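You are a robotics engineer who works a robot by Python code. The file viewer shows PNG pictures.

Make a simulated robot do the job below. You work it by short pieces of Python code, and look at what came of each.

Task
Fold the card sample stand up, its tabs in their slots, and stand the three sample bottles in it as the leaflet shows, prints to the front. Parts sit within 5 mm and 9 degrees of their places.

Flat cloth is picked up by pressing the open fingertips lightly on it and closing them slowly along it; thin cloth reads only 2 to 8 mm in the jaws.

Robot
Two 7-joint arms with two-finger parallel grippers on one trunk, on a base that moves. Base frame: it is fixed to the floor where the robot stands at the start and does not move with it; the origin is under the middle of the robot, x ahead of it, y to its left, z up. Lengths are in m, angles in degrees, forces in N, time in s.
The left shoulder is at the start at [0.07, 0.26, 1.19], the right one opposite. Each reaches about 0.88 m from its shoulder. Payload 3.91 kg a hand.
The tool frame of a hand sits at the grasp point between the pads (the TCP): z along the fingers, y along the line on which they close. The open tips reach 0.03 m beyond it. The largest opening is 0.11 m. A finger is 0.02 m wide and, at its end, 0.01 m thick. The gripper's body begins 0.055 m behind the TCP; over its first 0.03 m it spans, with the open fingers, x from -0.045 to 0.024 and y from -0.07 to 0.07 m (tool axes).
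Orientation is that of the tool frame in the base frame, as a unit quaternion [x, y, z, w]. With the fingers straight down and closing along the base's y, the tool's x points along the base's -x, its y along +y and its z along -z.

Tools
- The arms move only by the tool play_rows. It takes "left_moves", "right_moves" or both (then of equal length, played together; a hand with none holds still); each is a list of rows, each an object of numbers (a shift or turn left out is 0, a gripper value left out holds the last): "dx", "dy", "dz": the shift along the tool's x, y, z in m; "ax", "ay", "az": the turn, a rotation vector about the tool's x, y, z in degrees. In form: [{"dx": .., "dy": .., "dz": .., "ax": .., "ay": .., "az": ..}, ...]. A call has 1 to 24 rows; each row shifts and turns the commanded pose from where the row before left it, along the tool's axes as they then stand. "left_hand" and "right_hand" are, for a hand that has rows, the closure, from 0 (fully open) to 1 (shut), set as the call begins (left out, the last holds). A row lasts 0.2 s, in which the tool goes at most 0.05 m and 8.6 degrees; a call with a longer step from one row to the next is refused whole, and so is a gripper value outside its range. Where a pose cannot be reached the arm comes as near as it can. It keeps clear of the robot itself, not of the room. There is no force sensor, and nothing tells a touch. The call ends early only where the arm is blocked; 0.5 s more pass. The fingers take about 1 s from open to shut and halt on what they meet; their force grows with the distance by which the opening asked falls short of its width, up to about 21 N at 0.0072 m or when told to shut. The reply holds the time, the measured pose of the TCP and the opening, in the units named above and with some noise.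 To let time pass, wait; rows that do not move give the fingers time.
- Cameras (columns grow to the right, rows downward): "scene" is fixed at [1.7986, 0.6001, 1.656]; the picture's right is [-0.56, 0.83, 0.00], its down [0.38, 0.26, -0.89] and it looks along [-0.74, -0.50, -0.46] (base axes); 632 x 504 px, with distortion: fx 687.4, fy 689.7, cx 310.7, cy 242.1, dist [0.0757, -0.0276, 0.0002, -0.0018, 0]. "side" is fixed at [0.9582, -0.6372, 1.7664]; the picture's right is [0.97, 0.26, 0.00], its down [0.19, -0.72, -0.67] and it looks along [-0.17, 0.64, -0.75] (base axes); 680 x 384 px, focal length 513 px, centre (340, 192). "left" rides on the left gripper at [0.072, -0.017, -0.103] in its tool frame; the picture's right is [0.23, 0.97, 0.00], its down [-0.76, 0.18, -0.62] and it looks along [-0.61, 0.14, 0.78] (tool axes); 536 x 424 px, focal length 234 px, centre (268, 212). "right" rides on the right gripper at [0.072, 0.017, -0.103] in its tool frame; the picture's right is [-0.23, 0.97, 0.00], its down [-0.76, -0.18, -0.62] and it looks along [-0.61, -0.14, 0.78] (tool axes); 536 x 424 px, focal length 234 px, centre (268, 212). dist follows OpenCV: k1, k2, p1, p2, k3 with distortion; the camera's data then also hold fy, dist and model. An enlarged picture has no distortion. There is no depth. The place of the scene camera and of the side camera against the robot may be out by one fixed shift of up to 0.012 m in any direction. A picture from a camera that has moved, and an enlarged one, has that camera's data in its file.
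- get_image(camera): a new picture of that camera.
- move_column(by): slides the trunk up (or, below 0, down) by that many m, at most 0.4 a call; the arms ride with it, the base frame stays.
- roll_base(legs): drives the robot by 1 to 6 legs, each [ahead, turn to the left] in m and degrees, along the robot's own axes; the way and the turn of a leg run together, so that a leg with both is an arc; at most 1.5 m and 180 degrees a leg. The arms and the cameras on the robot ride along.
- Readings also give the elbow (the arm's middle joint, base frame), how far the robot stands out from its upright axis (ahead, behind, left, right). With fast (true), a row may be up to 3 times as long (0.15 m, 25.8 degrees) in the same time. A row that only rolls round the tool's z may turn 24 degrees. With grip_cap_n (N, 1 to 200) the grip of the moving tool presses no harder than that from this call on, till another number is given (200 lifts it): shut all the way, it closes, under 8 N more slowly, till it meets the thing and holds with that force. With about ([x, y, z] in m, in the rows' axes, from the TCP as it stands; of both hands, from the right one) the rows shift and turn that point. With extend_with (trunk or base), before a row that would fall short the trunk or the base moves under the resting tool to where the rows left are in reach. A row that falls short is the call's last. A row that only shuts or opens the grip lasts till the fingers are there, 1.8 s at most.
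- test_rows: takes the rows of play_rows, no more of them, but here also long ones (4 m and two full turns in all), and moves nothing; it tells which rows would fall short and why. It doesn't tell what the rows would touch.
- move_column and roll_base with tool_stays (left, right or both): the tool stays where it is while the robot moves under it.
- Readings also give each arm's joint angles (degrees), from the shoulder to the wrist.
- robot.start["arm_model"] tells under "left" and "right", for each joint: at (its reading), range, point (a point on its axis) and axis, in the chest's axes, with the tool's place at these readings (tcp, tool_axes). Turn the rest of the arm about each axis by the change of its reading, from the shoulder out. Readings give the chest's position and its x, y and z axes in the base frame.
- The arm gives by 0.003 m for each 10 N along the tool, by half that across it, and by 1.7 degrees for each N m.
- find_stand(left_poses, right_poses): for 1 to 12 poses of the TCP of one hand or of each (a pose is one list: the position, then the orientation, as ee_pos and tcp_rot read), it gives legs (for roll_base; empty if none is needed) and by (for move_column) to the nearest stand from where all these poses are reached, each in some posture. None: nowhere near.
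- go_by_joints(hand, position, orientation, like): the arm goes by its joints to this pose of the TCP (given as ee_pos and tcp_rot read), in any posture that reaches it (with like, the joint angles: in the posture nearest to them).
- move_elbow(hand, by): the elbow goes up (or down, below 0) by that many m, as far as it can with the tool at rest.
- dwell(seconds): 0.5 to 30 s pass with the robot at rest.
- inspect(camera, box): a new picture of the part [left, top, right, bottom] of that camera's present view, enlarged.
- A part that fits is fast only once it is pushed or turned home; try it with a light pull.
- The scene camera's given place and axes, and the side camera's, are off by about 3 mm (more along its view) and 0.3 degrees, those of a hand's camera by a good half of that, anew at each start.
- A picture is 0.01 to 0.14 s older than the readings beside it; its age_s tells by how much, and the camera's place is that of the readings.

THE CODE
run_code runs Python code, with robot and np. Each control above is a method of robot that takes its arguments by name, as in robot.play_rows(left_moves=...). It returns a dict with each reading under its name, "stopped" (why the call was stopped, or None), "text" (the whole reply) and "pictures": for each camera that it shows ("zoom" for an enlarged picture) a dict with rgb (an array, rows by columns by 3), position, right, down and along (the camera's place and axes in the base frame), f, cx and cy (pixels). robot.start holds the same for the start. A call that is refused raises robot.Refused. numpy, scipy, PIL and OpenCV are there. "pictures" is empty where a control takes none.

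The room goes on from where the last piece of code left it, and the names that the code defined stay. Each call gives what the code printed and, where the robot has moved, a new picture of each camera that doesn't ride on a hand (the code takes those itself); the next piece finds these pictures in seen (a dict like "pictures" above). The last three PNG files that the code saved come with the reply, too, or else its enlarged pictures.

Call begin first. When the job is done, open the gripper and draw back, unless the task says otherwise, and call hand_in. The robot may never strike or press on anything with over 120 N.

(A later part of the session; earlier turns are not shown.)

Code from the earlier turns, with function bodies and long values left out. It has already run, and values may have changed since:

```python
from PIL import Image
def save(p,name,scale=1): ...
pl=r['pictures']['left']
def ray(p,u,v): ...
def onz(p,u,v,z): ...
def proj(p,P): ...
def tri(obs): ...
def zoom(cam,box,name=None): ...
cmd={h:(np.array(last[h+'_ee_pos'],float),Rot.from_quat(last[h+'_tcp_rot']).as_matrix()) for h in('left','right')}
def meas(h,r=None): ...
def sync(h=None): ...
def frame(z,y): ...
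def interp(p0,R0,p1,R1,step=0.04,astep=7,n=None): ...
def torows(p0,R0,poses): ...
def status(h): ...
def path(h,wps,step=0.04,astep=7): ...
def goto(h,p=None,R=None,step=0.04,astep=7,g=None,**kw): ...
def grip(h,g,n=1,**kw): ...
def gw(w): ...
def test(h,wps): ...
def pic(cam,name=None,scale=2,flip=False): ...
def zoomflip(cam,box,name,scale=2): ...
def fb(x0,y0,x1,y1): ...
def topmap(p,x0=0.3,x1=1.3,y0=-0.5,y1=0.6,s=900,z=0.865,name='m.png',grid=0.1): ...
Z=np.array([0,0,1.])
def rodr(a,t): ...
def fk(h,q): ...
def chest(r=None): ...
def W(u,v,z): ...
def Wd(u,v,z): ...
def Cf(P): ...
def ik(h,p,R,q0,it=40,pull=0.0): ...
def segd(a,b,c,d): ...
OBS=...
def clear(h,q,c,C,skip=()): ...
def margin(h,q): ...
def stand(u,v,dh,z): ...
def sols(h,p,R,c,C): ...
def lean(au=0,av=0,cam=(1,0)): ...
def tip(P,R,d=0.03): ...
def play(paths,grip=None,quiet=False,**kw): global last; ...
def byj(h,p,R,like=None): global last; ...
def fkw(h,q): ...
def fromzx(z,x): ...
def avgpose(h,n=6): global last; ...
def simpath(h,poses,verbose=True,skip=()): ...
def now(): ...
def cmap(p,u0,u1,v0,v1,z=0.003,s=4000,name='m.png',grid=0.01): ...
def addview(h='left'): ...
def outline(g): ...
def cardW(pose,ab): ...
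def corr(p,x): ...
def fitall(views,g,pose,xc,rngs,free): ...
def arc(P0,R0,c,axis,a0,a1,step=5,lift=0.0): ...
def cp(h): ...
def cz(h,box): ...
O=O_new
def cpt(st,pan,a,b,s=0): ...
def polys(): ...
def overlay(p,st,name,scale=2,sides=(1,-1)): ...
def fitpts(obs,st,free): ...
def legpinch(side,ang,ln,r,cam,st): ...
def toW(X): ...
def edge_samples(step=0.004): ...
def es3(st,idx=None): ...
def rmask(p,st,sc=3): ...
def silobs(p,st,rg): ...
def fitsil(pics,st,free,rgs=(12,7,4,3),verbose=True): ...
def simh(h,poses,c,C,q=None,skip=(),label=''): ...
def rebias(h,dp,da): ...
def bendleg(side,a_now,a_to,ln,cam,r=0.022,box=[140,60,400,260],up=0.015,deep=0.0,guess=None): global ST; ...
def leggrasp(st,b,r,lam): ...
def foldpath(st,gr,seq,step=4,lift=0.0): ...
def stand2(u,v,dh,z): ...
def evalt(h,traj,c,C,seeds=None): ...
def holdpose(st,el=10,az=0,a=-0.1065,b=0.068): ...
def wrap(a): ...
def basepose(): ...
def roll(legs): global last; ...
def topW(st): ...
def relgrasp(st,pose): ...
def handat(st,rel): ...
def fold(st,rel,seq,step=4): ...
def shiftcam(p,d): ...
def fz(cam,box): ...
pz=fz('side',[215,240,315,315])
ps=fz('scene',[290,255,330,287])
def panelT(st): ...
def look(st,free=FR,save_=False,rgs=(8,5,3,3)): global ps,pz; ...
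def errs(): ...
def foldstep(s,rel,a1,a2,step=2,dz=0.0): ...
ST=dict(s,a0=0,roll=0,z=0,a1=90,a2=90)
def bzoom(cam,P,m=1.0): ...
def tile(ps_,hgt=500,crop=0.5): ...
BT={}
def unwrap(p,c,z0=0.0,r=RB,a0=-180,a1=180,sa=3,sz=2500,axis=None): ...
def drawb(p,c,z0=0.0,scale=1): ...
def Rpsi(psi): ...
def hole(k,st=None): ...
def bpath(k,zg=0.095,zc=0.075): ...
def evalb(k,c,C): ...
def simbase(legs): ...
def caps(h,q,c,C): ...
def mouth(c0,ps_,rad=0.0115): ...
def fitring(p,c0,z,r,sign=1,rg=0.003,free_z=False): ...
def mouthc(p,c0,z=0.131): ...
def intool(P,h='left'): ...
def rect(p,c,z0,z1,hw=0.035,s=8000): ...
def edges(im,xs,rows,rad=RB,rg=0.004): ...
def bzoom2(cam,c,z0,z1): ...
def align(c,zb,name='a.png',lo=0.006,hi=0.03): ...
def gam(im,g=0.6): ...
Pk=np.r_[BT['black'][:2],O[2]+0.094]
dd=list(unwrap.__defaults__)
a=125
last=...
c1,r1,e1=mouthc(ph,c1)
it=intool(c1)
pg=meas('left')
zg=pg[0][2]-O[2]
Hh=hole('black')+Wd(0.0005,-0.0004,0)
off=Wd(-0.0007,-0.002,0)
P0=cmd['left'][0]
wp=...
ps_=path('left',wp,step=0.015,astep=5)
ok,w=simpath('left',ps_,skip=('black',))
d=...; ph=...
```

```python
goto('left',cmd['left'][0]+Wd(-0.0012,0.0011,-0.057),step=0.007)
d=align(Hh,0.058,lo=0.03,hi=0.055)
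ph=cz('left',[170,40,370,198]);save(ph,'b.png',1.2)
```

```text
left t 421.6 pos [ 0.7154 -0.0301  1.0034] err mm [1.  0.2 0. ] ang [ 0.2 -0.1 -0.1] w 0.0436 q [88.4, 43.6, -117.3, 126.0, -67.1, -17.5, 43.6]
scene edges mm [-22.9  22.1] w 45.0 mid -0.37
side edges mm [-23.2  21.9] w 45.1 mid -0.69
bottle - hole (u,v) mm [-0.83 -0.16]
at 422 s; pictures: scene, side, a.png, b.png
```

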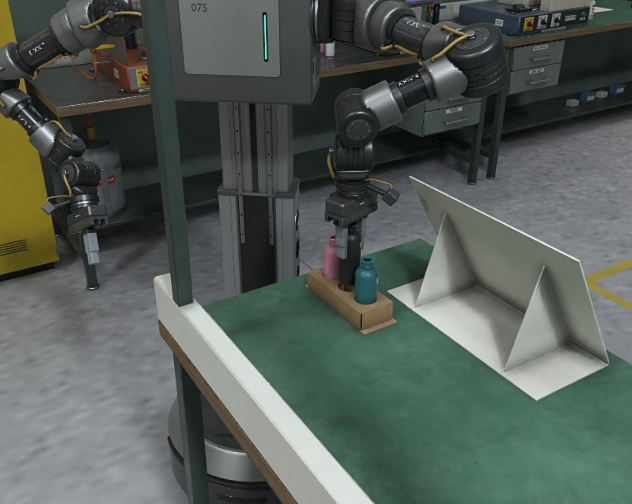

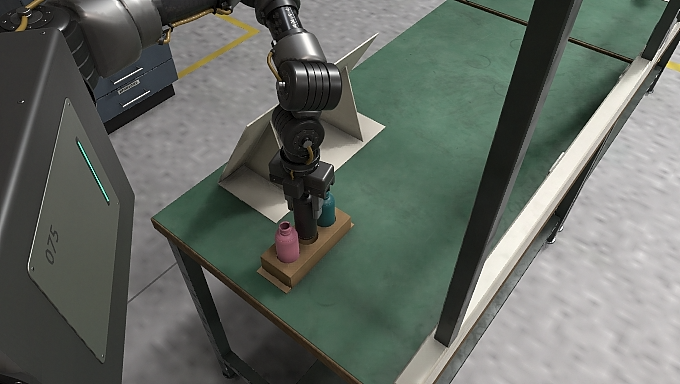

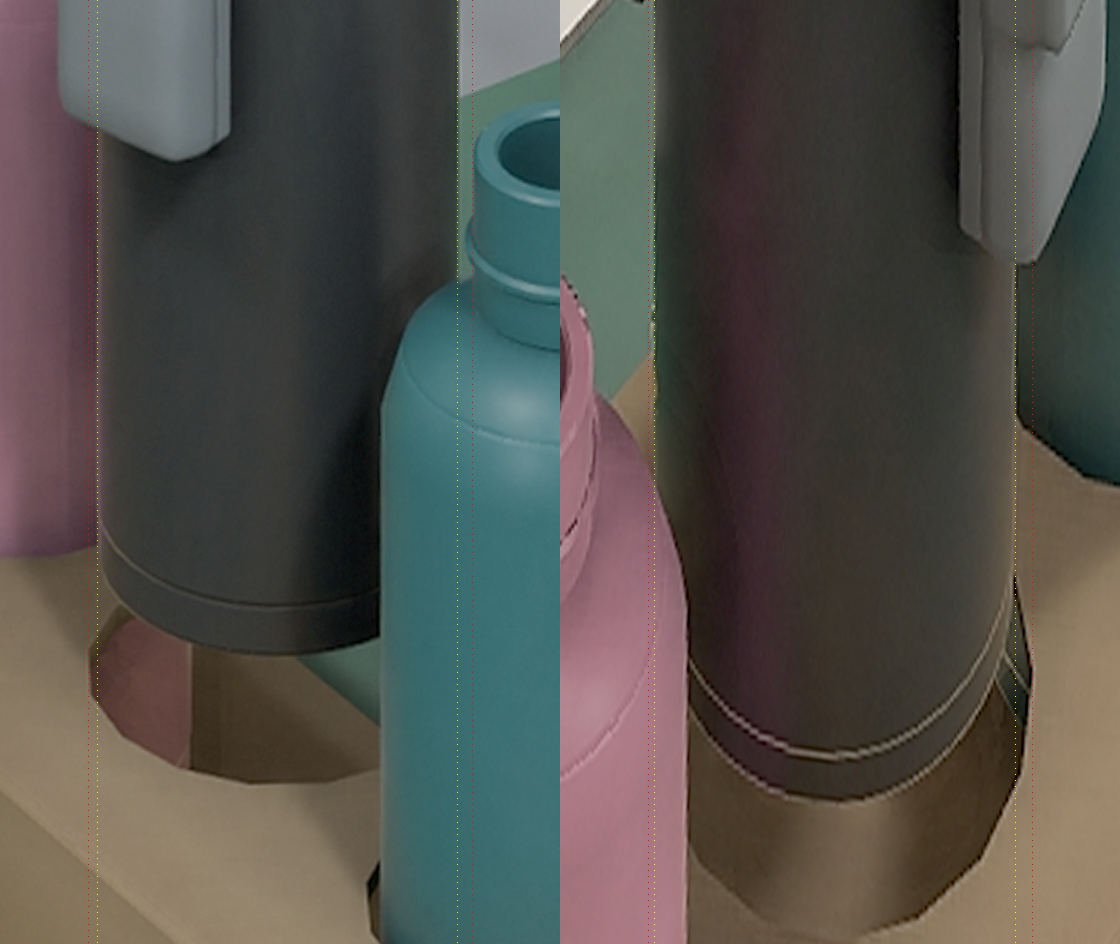

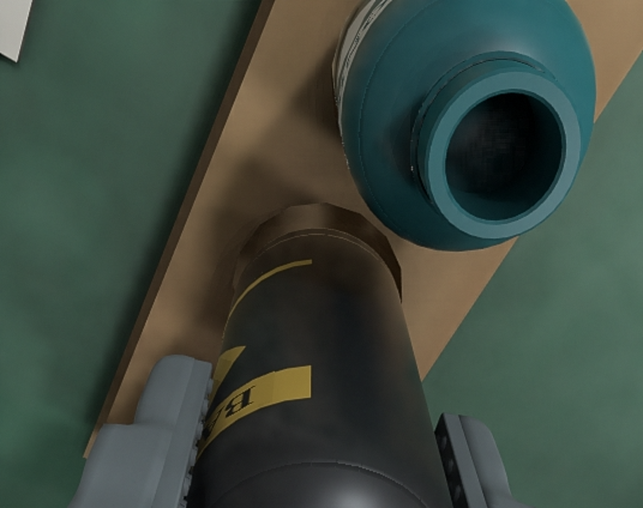

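```python
goto('left',cmd['left'][0]+Wd(0.0008,0.0002,-0.008),step=0.004)
d=align(Hh,0.05,lo=0.035,hi=0.06,name='b.png')
if np.linalg.norm(d)<0.0007:
    goto('left',cmd['left'][0]+Wd(-d[0]*0.5,-d[1]*0.5,-0.016),step=0.003)
    d=align(Hh,0.034,lo=0.05,hi=0.065)
    s=look(ST)
```

```text
left t 422.5 pos [ 0.7145 -0.0297  0.9948] err mm [-0.4 -0.1 -0.6] ang [ 0.2 -0.  -0.1] w 0.0436 q [87.2, 43.4, -117.4, 125.0, -66.5, -18.3, 42.7]
scene edges mm [-22.9  22.3] w 45.1 mid -0.31
side edges mm [-22.9  18.5] w 41.4 mid -2.19
bottle - hole (u,v) mm [-1.99 -1.13]
at 423 s; pictures: scene, side, b.png
```

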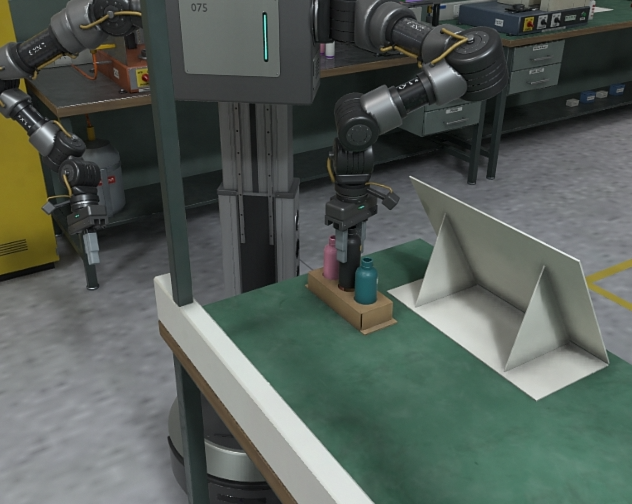

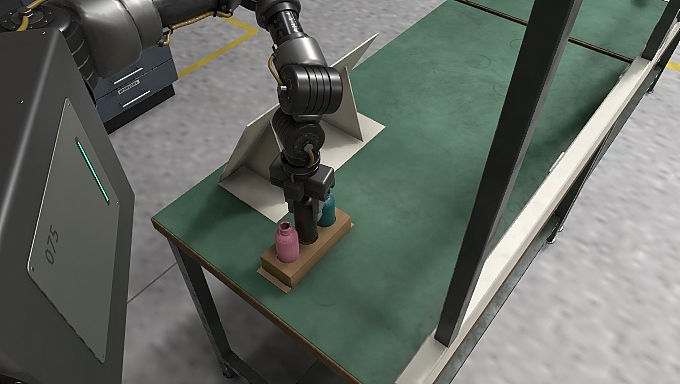

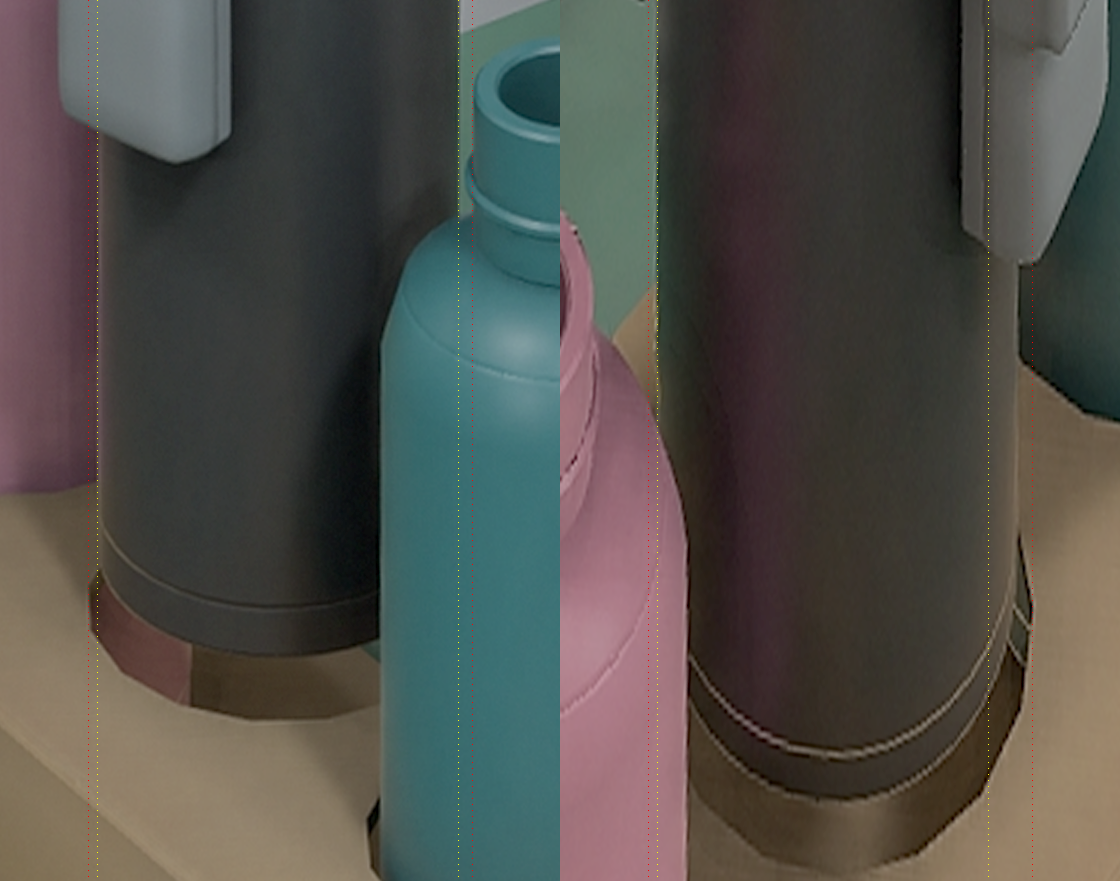

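```python
goto('left',cmd['left'][0]+Wd(0.0004,0,-0.016),step=0.003)
d=align(Hh,0.034,lo=0.025,hi=0.045)
s=look(ST)
```

```text
left t 424.0 pos [ 0.7155 -0.0299  0.98  ] err mm [ 0.5 -0.7  0.6] ang [ 0.2 -0.1 -0.1] w 0.0436 q [85.0, 43.2, -117.7, 123.0, -65.1, -19.7, 40.7]
scene edges mm [-22.5  26.3] w 48.8 mid 1.88
side edges mm [-22.4  22.6] w 45.0 mid 0.13
bottle - hole (u,v) mm [ 1.48 -1.23]
{'u': -21.4, 'v': 23.5, 'yaw': 1.2, 'a1': 90.1, 'a2': 90.2, 'an': 90, 'af': 89.6, 'z': 0.2, 'a0': 0.3, 'roll': -0.2}
at 424 s; pictures: scene, side, a.png
```

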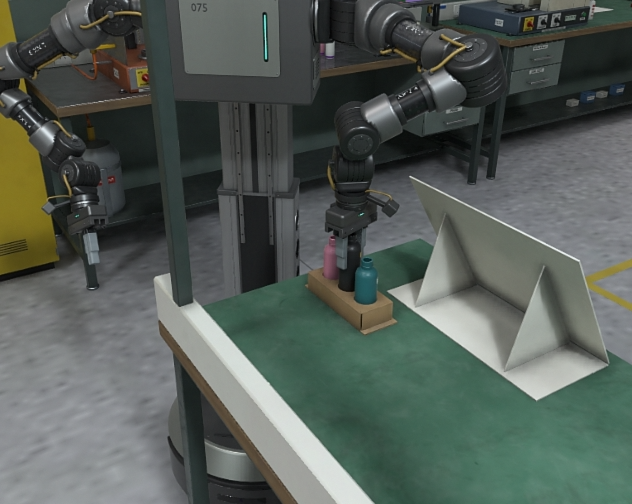

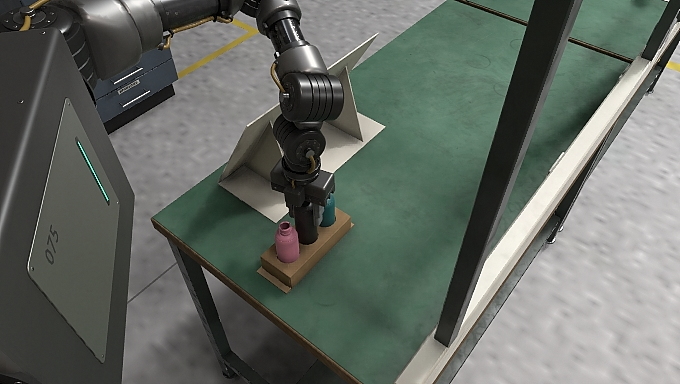

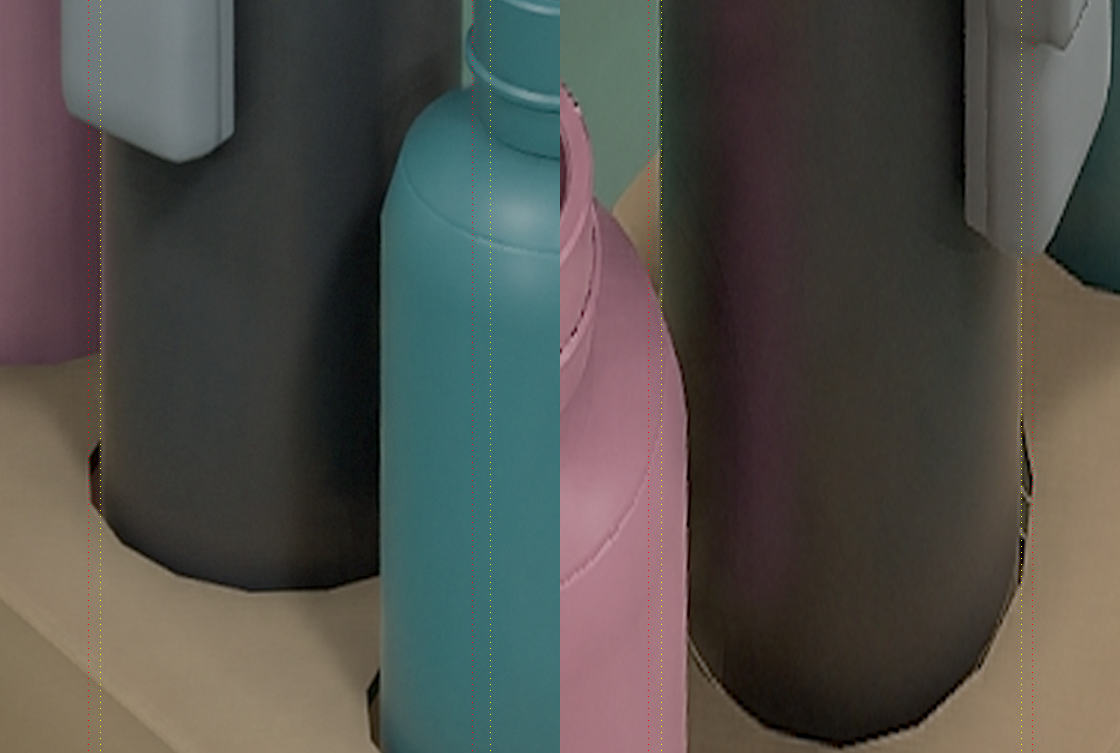

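```python
dz=(O[2]+zg+0.0035)-meas('left')[0][2]
goto('left',cmd['left'][0]+Wd(0,0,dz+0.002),step=0.004)
dz=(O[2]+zg+0.0033)-meas('left')[0][2];print(dz)
goto('left',cmd['left'][0]+Wd(0,0,dz),step=0.0015)
grip('left',gw(0.052),n=3)
grip('left',gw(0.064),n=2)
goto('left',cmd['left'][0]+0.105*Z,step=0.015)
OBS['black']=(np.r_[Hh[:2],O[2]+0.02],np.r_[Hh[:2],O[2]+0.115],0.0225)
s=look(ST)
save(ps,'a.png',1.5);save(pz,'b.png',1.5);save(cp('left'),'c.png',1.5)
```

```text
left t 426.0 pos [ 0.715  -0.0295  0.9522] err mm [-0.  -0.3  1.9] ang [ 0.2 -0.1 -0.1] w 0.0436 q [80.8, 42.5, -118.0, 119.1, -62.4, -22.1, 37.2]
-0.0035000000000000586
left t 426.8 pos [ 0.7146 -0.029   0.9473] err mm [-0.4  0.2  0.5] ang [ 0.2 -0.1 -0.1] w 0.0436 q [80.4, 42.4, -118.0, 118.6, -62.1, -22.4, 36.8]
left t 427.7 pos [ 0.7155 -0.0292  0.9479] err mm [0.5 0.  1.1] ang [ 0.2 -0.1 -0.1] w 0.0519 q [80.3, 42.6, -118.0, 118.6, -62.0, -22.4, 36.6]
left t 428.7 pos [ 0.7156 -0.0292  0.9478] err mm [0.6 0.  1. ] ang [ 0.2 -0.  -0.1] w 0.0636 q [80.3, 42.6, -118.0, 118.5, -62.0, -22.4, 36.6]
left t 430.6 pos [ 0.7142 -0.0302  1.0523] err mm [-0.8 -1.   0.5] ang [ 0.2 -0.1 -0.1] w 0.0636 q [93.8, 45.0, -113.2, 131.2, -72.6, -11.5, 48.3]
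{'u': -21.3, 'v': 23.5, 'yaw': 1.2, 'a1': 90.2, 'a2': 90.1, 'an': 90, 'af': 89.6, 'z': 0.2, 'a0': 0.3, 'roll': -0.2}
at 431 s; pictures: scene, side, a.png, b.png, c.png
```

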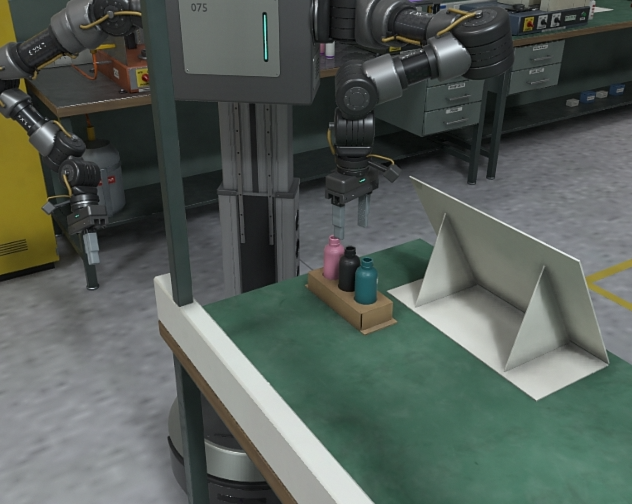

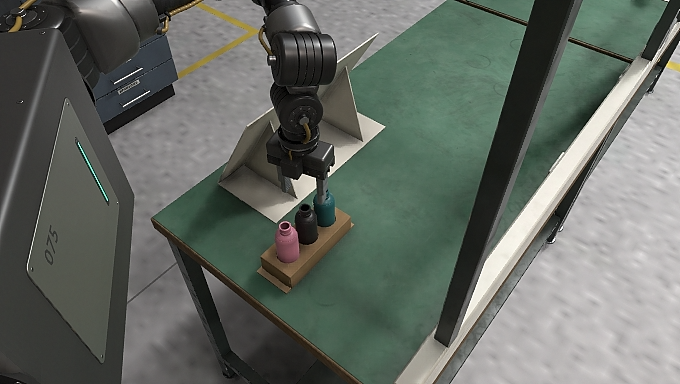

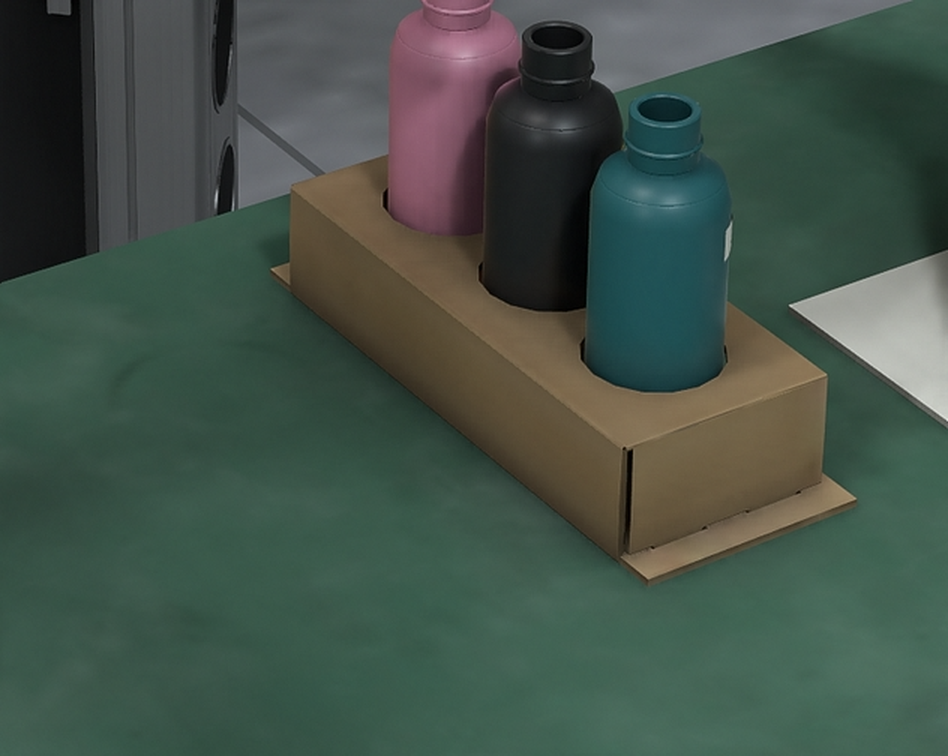

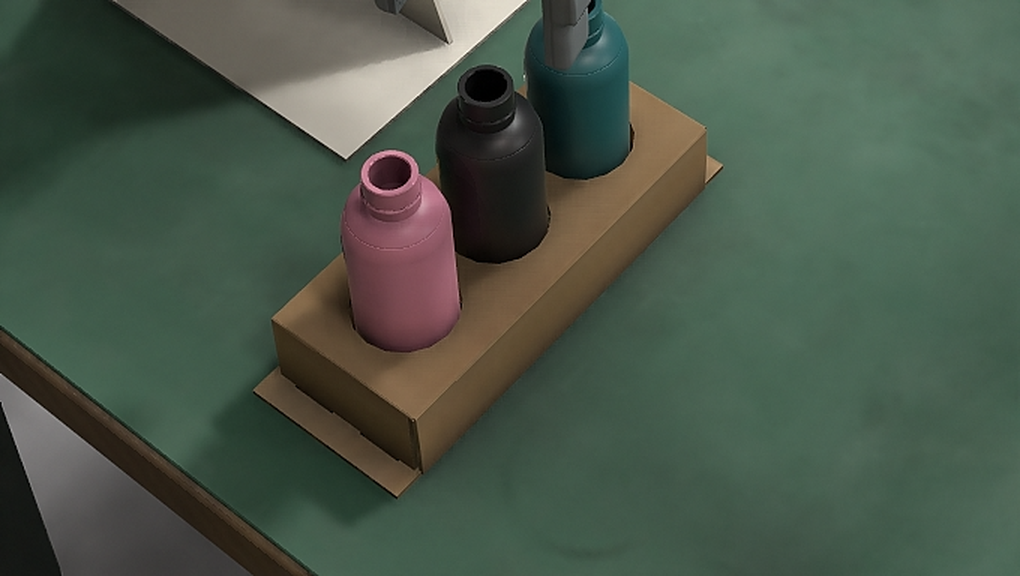

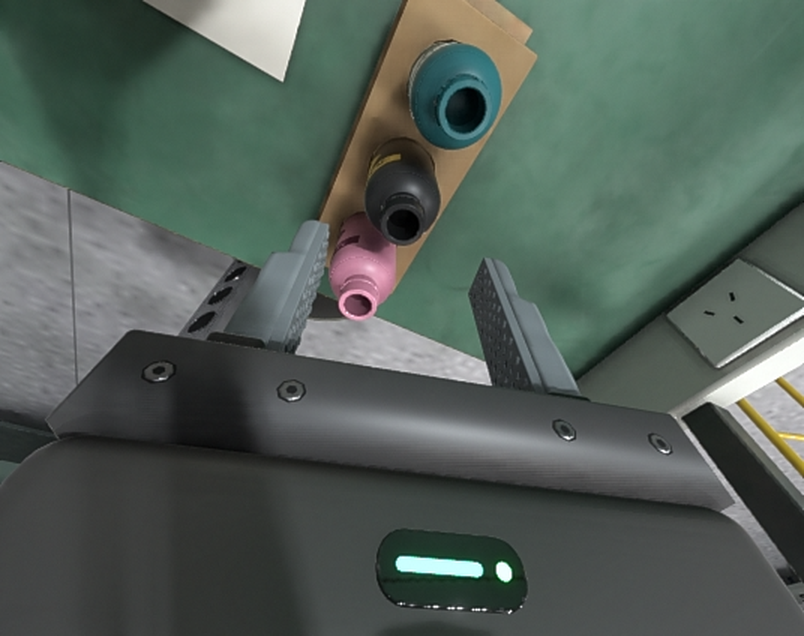

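```python
wp=[(W(-0.02,0.065,0.235),Rpsi(-20)),(W(-0.005,0.055,0.235),Rpsi(-75))]
ps_=path('left',wp,step=0.03);ok,w=simpath('left',ps_)
if ok and w[0]>0.025:
    play({'left':ps_})
    ph=cz('left',[130,10,410,232]);save(ph,'a.png',1.7)
    us=[]
    for k in('teal','black','pink'):
        p_=bzoom('left',hole(k)[:2],2.0);c1,r1,e1=mouthc(p_,hole(k)+Wd(0,-0.001,0),0.1345);print(k,Cf(c1)[:2]-Cf(hole(k))[:2],r1,e1)
        us.append(unwrap(p_,c1,0.0035,a0=-180,a1=0,sa=5)[:190])
    Image.fromarray(gam(np.vstack(us))).save('b.png')
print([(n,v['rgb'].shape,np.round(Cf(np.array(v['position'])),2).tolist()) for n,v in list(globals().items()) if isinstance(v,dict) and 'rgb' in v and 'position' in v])
import os;print([f for f in os.listdir('.') if f.endswith('png')])
```

```text
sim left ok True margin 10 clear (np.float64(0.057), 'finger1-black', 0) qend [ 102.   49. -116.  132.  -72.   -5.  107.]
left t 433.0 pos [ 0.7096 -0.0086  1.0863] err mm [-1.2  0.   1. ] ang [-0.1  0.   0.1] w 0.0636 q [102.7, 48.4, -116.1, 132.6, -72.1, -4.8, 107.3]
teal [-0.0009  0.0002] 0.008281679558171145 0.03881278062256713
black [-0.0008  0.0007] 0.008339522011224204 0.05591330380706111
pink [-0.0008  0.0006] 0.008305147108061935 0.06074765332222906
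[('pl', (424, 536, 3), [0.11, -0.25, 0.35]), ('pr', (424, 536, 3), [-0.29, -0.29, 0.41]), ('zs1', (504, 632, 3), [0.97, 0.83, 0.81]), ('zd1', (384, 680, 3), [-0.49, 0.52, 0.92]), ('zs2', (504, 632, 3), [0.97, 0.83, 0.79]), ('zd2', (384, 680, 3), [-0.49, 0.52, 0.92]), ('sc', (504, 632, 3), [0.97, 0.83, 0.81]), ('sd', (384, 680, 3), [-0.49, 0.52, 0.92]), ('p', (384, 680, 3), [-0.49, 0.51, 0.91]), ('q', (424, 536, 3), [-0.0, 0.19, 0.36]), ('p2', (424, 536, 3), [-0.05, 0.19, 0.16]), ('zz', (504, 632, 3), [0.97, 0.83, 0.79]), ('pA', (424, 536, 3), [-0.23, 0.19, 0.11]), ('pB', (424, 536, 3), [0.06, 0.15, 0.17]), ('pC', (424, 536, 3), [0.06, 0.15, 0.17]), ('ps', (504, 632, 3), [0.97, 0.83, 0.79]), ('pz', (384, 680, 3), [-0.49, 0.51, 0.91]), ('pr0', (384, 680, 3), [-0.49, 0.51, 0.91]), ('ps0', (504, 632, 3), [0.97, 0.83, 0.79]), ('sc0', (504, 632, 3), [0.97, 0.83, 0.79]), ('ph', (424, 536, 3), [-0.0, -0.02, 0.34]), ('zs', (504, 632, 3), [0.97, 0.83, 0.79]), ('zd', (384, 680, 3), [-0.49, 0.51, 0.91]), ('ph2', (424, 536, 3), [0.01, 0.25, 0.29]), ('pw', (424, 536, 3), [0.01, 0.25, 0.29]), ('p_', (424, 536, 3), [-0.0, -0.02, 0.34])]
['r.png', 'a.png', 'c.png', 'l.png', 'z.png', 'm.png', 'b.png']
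at 433 s; pictures: scene, side, a.png, b.png
```

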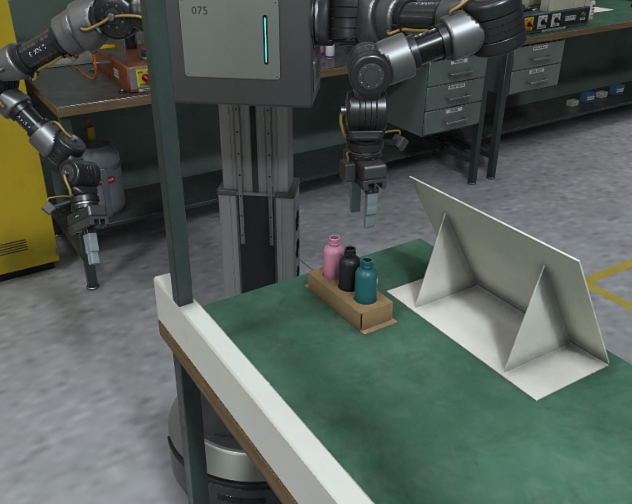

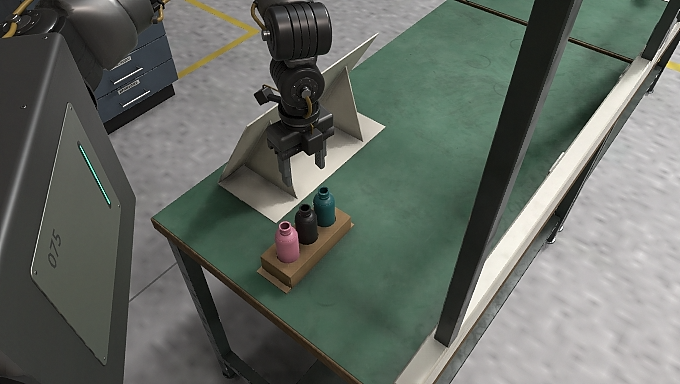

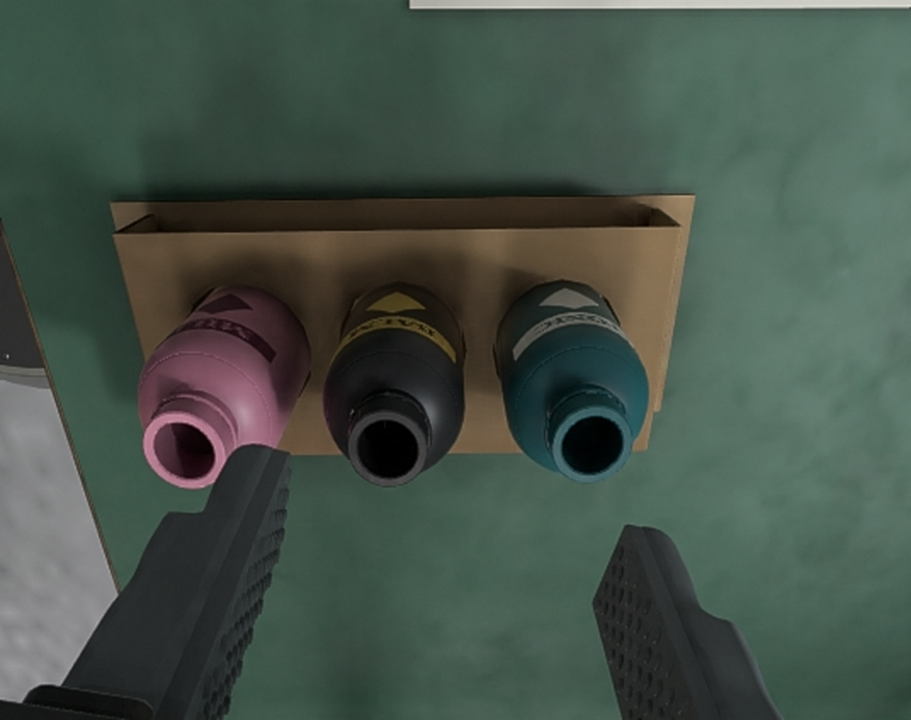

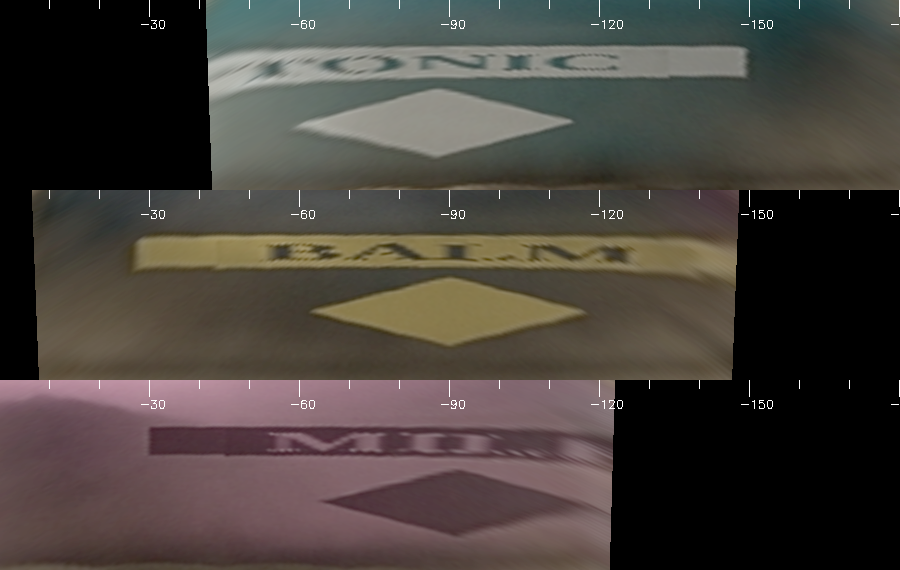

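View /tmp/nonexistent_placeholder

```text
The path /tmp/nonexistent_placeholder does not exist. Please provide a valid path.
```

```python
ims=[Image.open(f).copy() for f in ('z.png','m.png')]
print([i.size for i in ims])
ims[0].save('a.png');ims[1].save('b.png');save(pl,'c.png',2)
```

```text
[(680, 384), (809, 600)]
at 433 s; pictures: a.png, b.png, c.png
```

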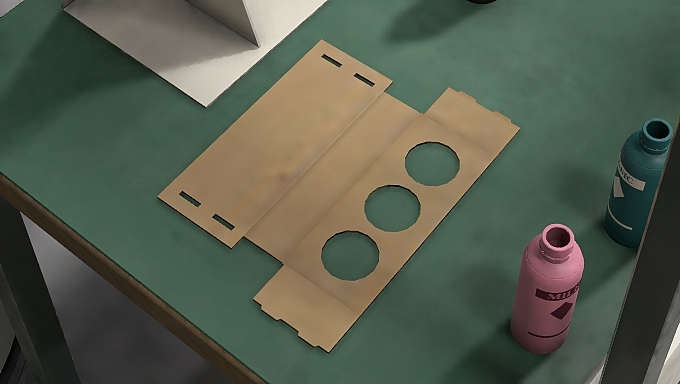

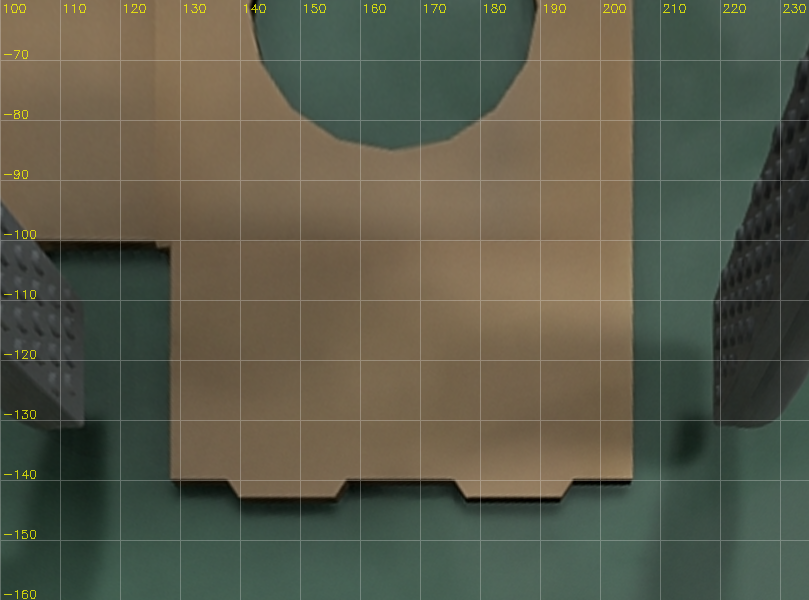

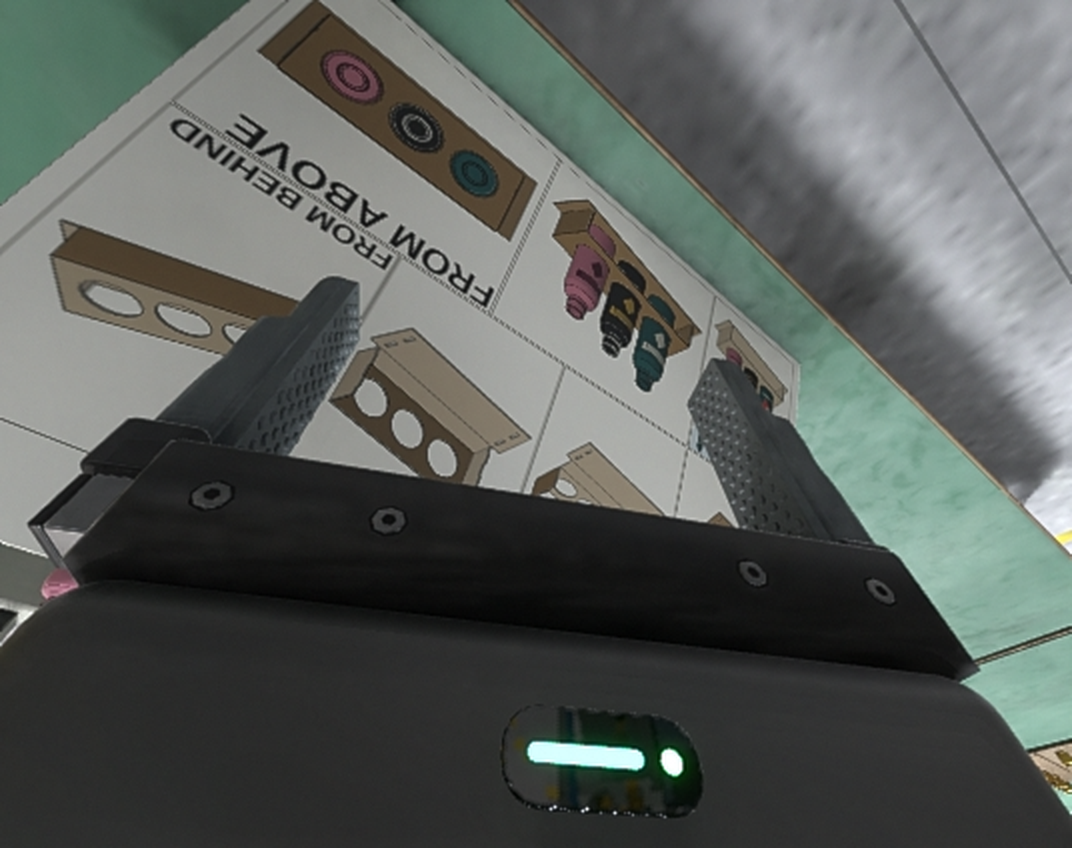

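```python
wp=[(W(-0.01,0.13,0.27),Rpsi(-50)),(W(-0.08,0.20,0.36),Rpsi(0))]
ps_=path('left',wp,step=0.03);ok,w=simpath('left',ps_)
if ok and w[0]>0.03:
    play({'left':ps_},grip={'left':0.0},grip_cap_n=200)
    grip('right',0.0,n=2)
last=robot.dwell(seconds=5)
s=look(ST)
for k in('teal','black','pink'):
    pts=[]
    for cam in('scene','side'):
        p_=bzoom(cam,hole(k)[:2]);c_,r_,e_=mouthc(p_,hole(k),0.1345);uv=proj(p_,c_);pts.append((p_,uv[0],uv[1]))
    P,e=tri(pts);print(k,'mouth - hole mm',np.round((Cf(P)-Cf(hole(k)))*1e3,1),e)
save(fz('scene',[285,220,415,345]),'a.png',1.5);save(fz('side',[235,175,375,305]),'b.png',1.5)
```

```text
sim left ok True margin 12 clear (np.float64(0.076), 'finger1-teal', 0) qend [ 119.   22. -109.  124.  -69.   18.   51.]
left t 435.9 pos [ 0.8146 -0.1349  1.2101] err mm [-1.9 -1.9 -0.2] ang [ 0.3 -0.2 -0. ] w 0.1095 q [117.9, 22.6, -107.0, 124.9, -70.7, 17.6, 52.3]
right t 438.0 pos [ 0.8724 -0.652   0.8586] err mm [-1.3 -1.5 -0.1] ang [-0.1  0.1  0. ] w 0.1101 q [0.0, 69.0, -83.1, 121.3, 28.6, -31.2, -76.4]
{'u': -21.3, 'v': 23.5, 'yaw': 1.2, 'a1': 90.2, 'a2': 90.1, 'an': 90, 'af': 89.6, 'z': 0.2, 'a0': 0.3, 'roll': -0.2}
teal mouth - hole mm [  0.1  -0.9 134.1] [0.0, 0.0]
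black mouth - hole mm [  0.4  -0.3 134.3] [0.0002, 0.0002]
pink mouth - hole mm [  1.   -0.4 134.6] [0.0002, 0.0002]
at 443 s; pictures: scene, side, a.png, b.png
```

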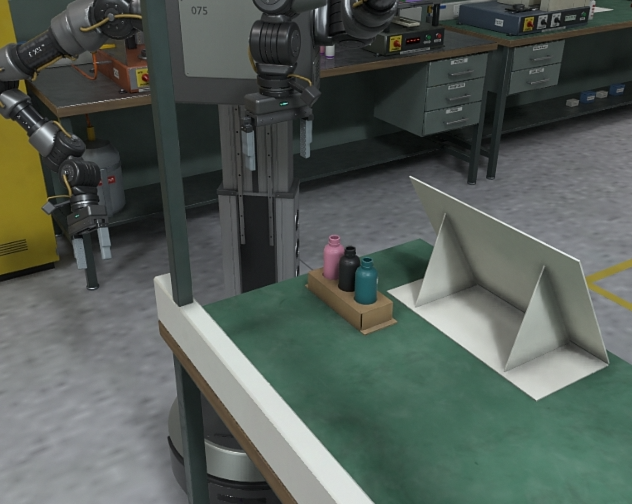

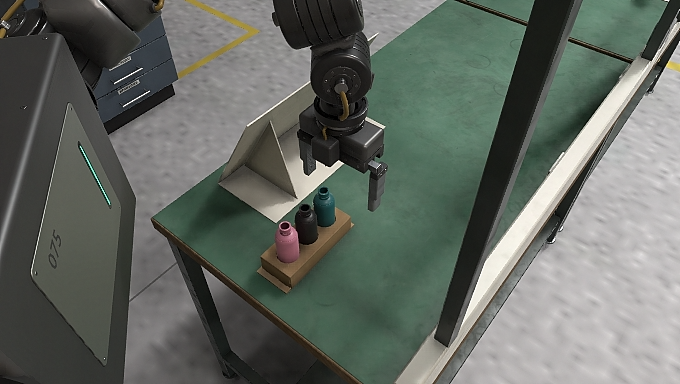

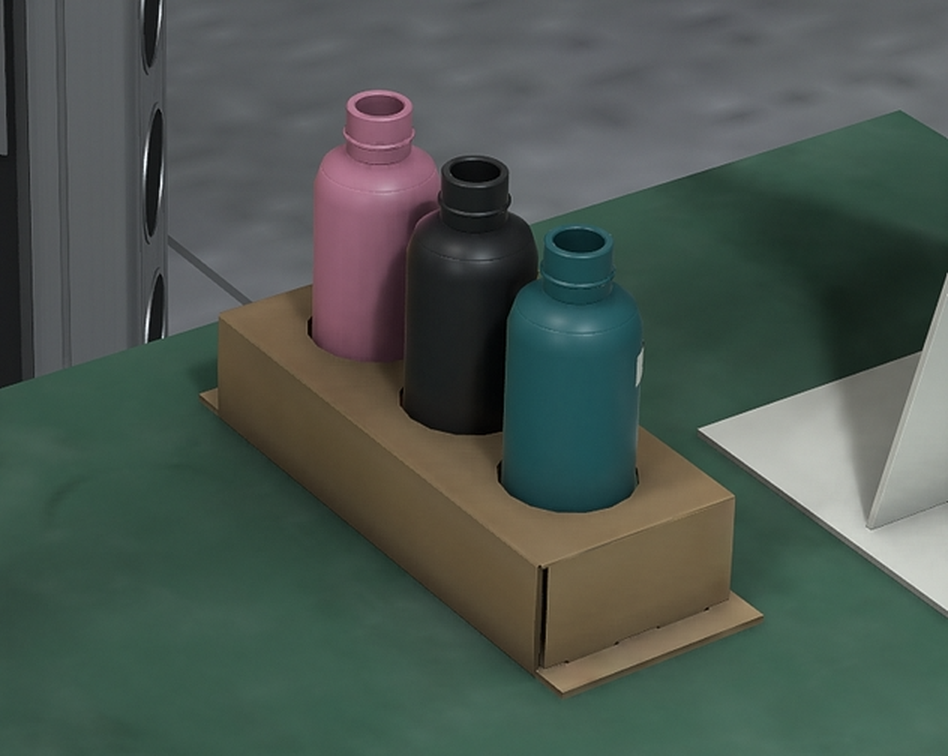

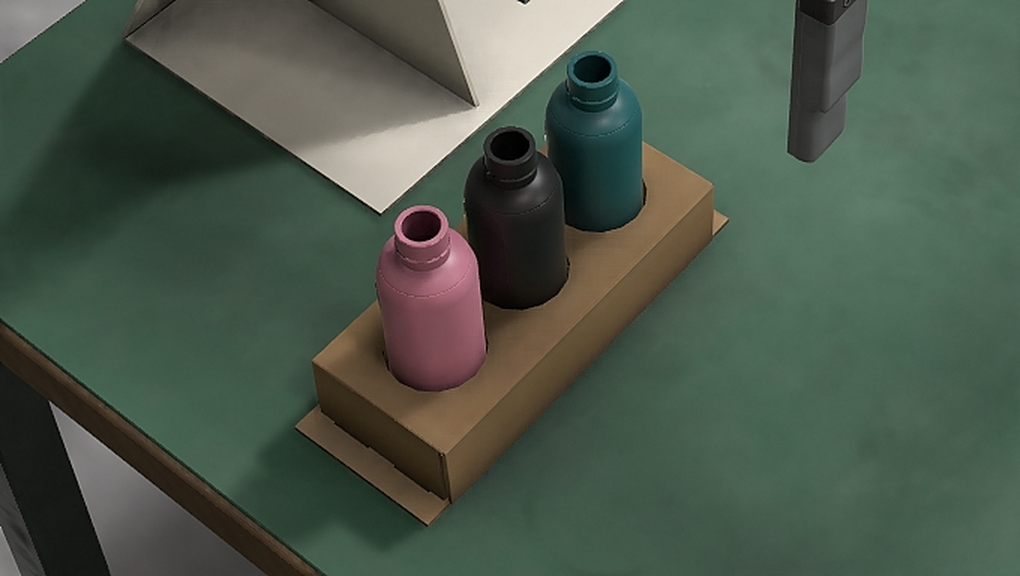

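Request:
hand_in()

```text
Handed in.
```

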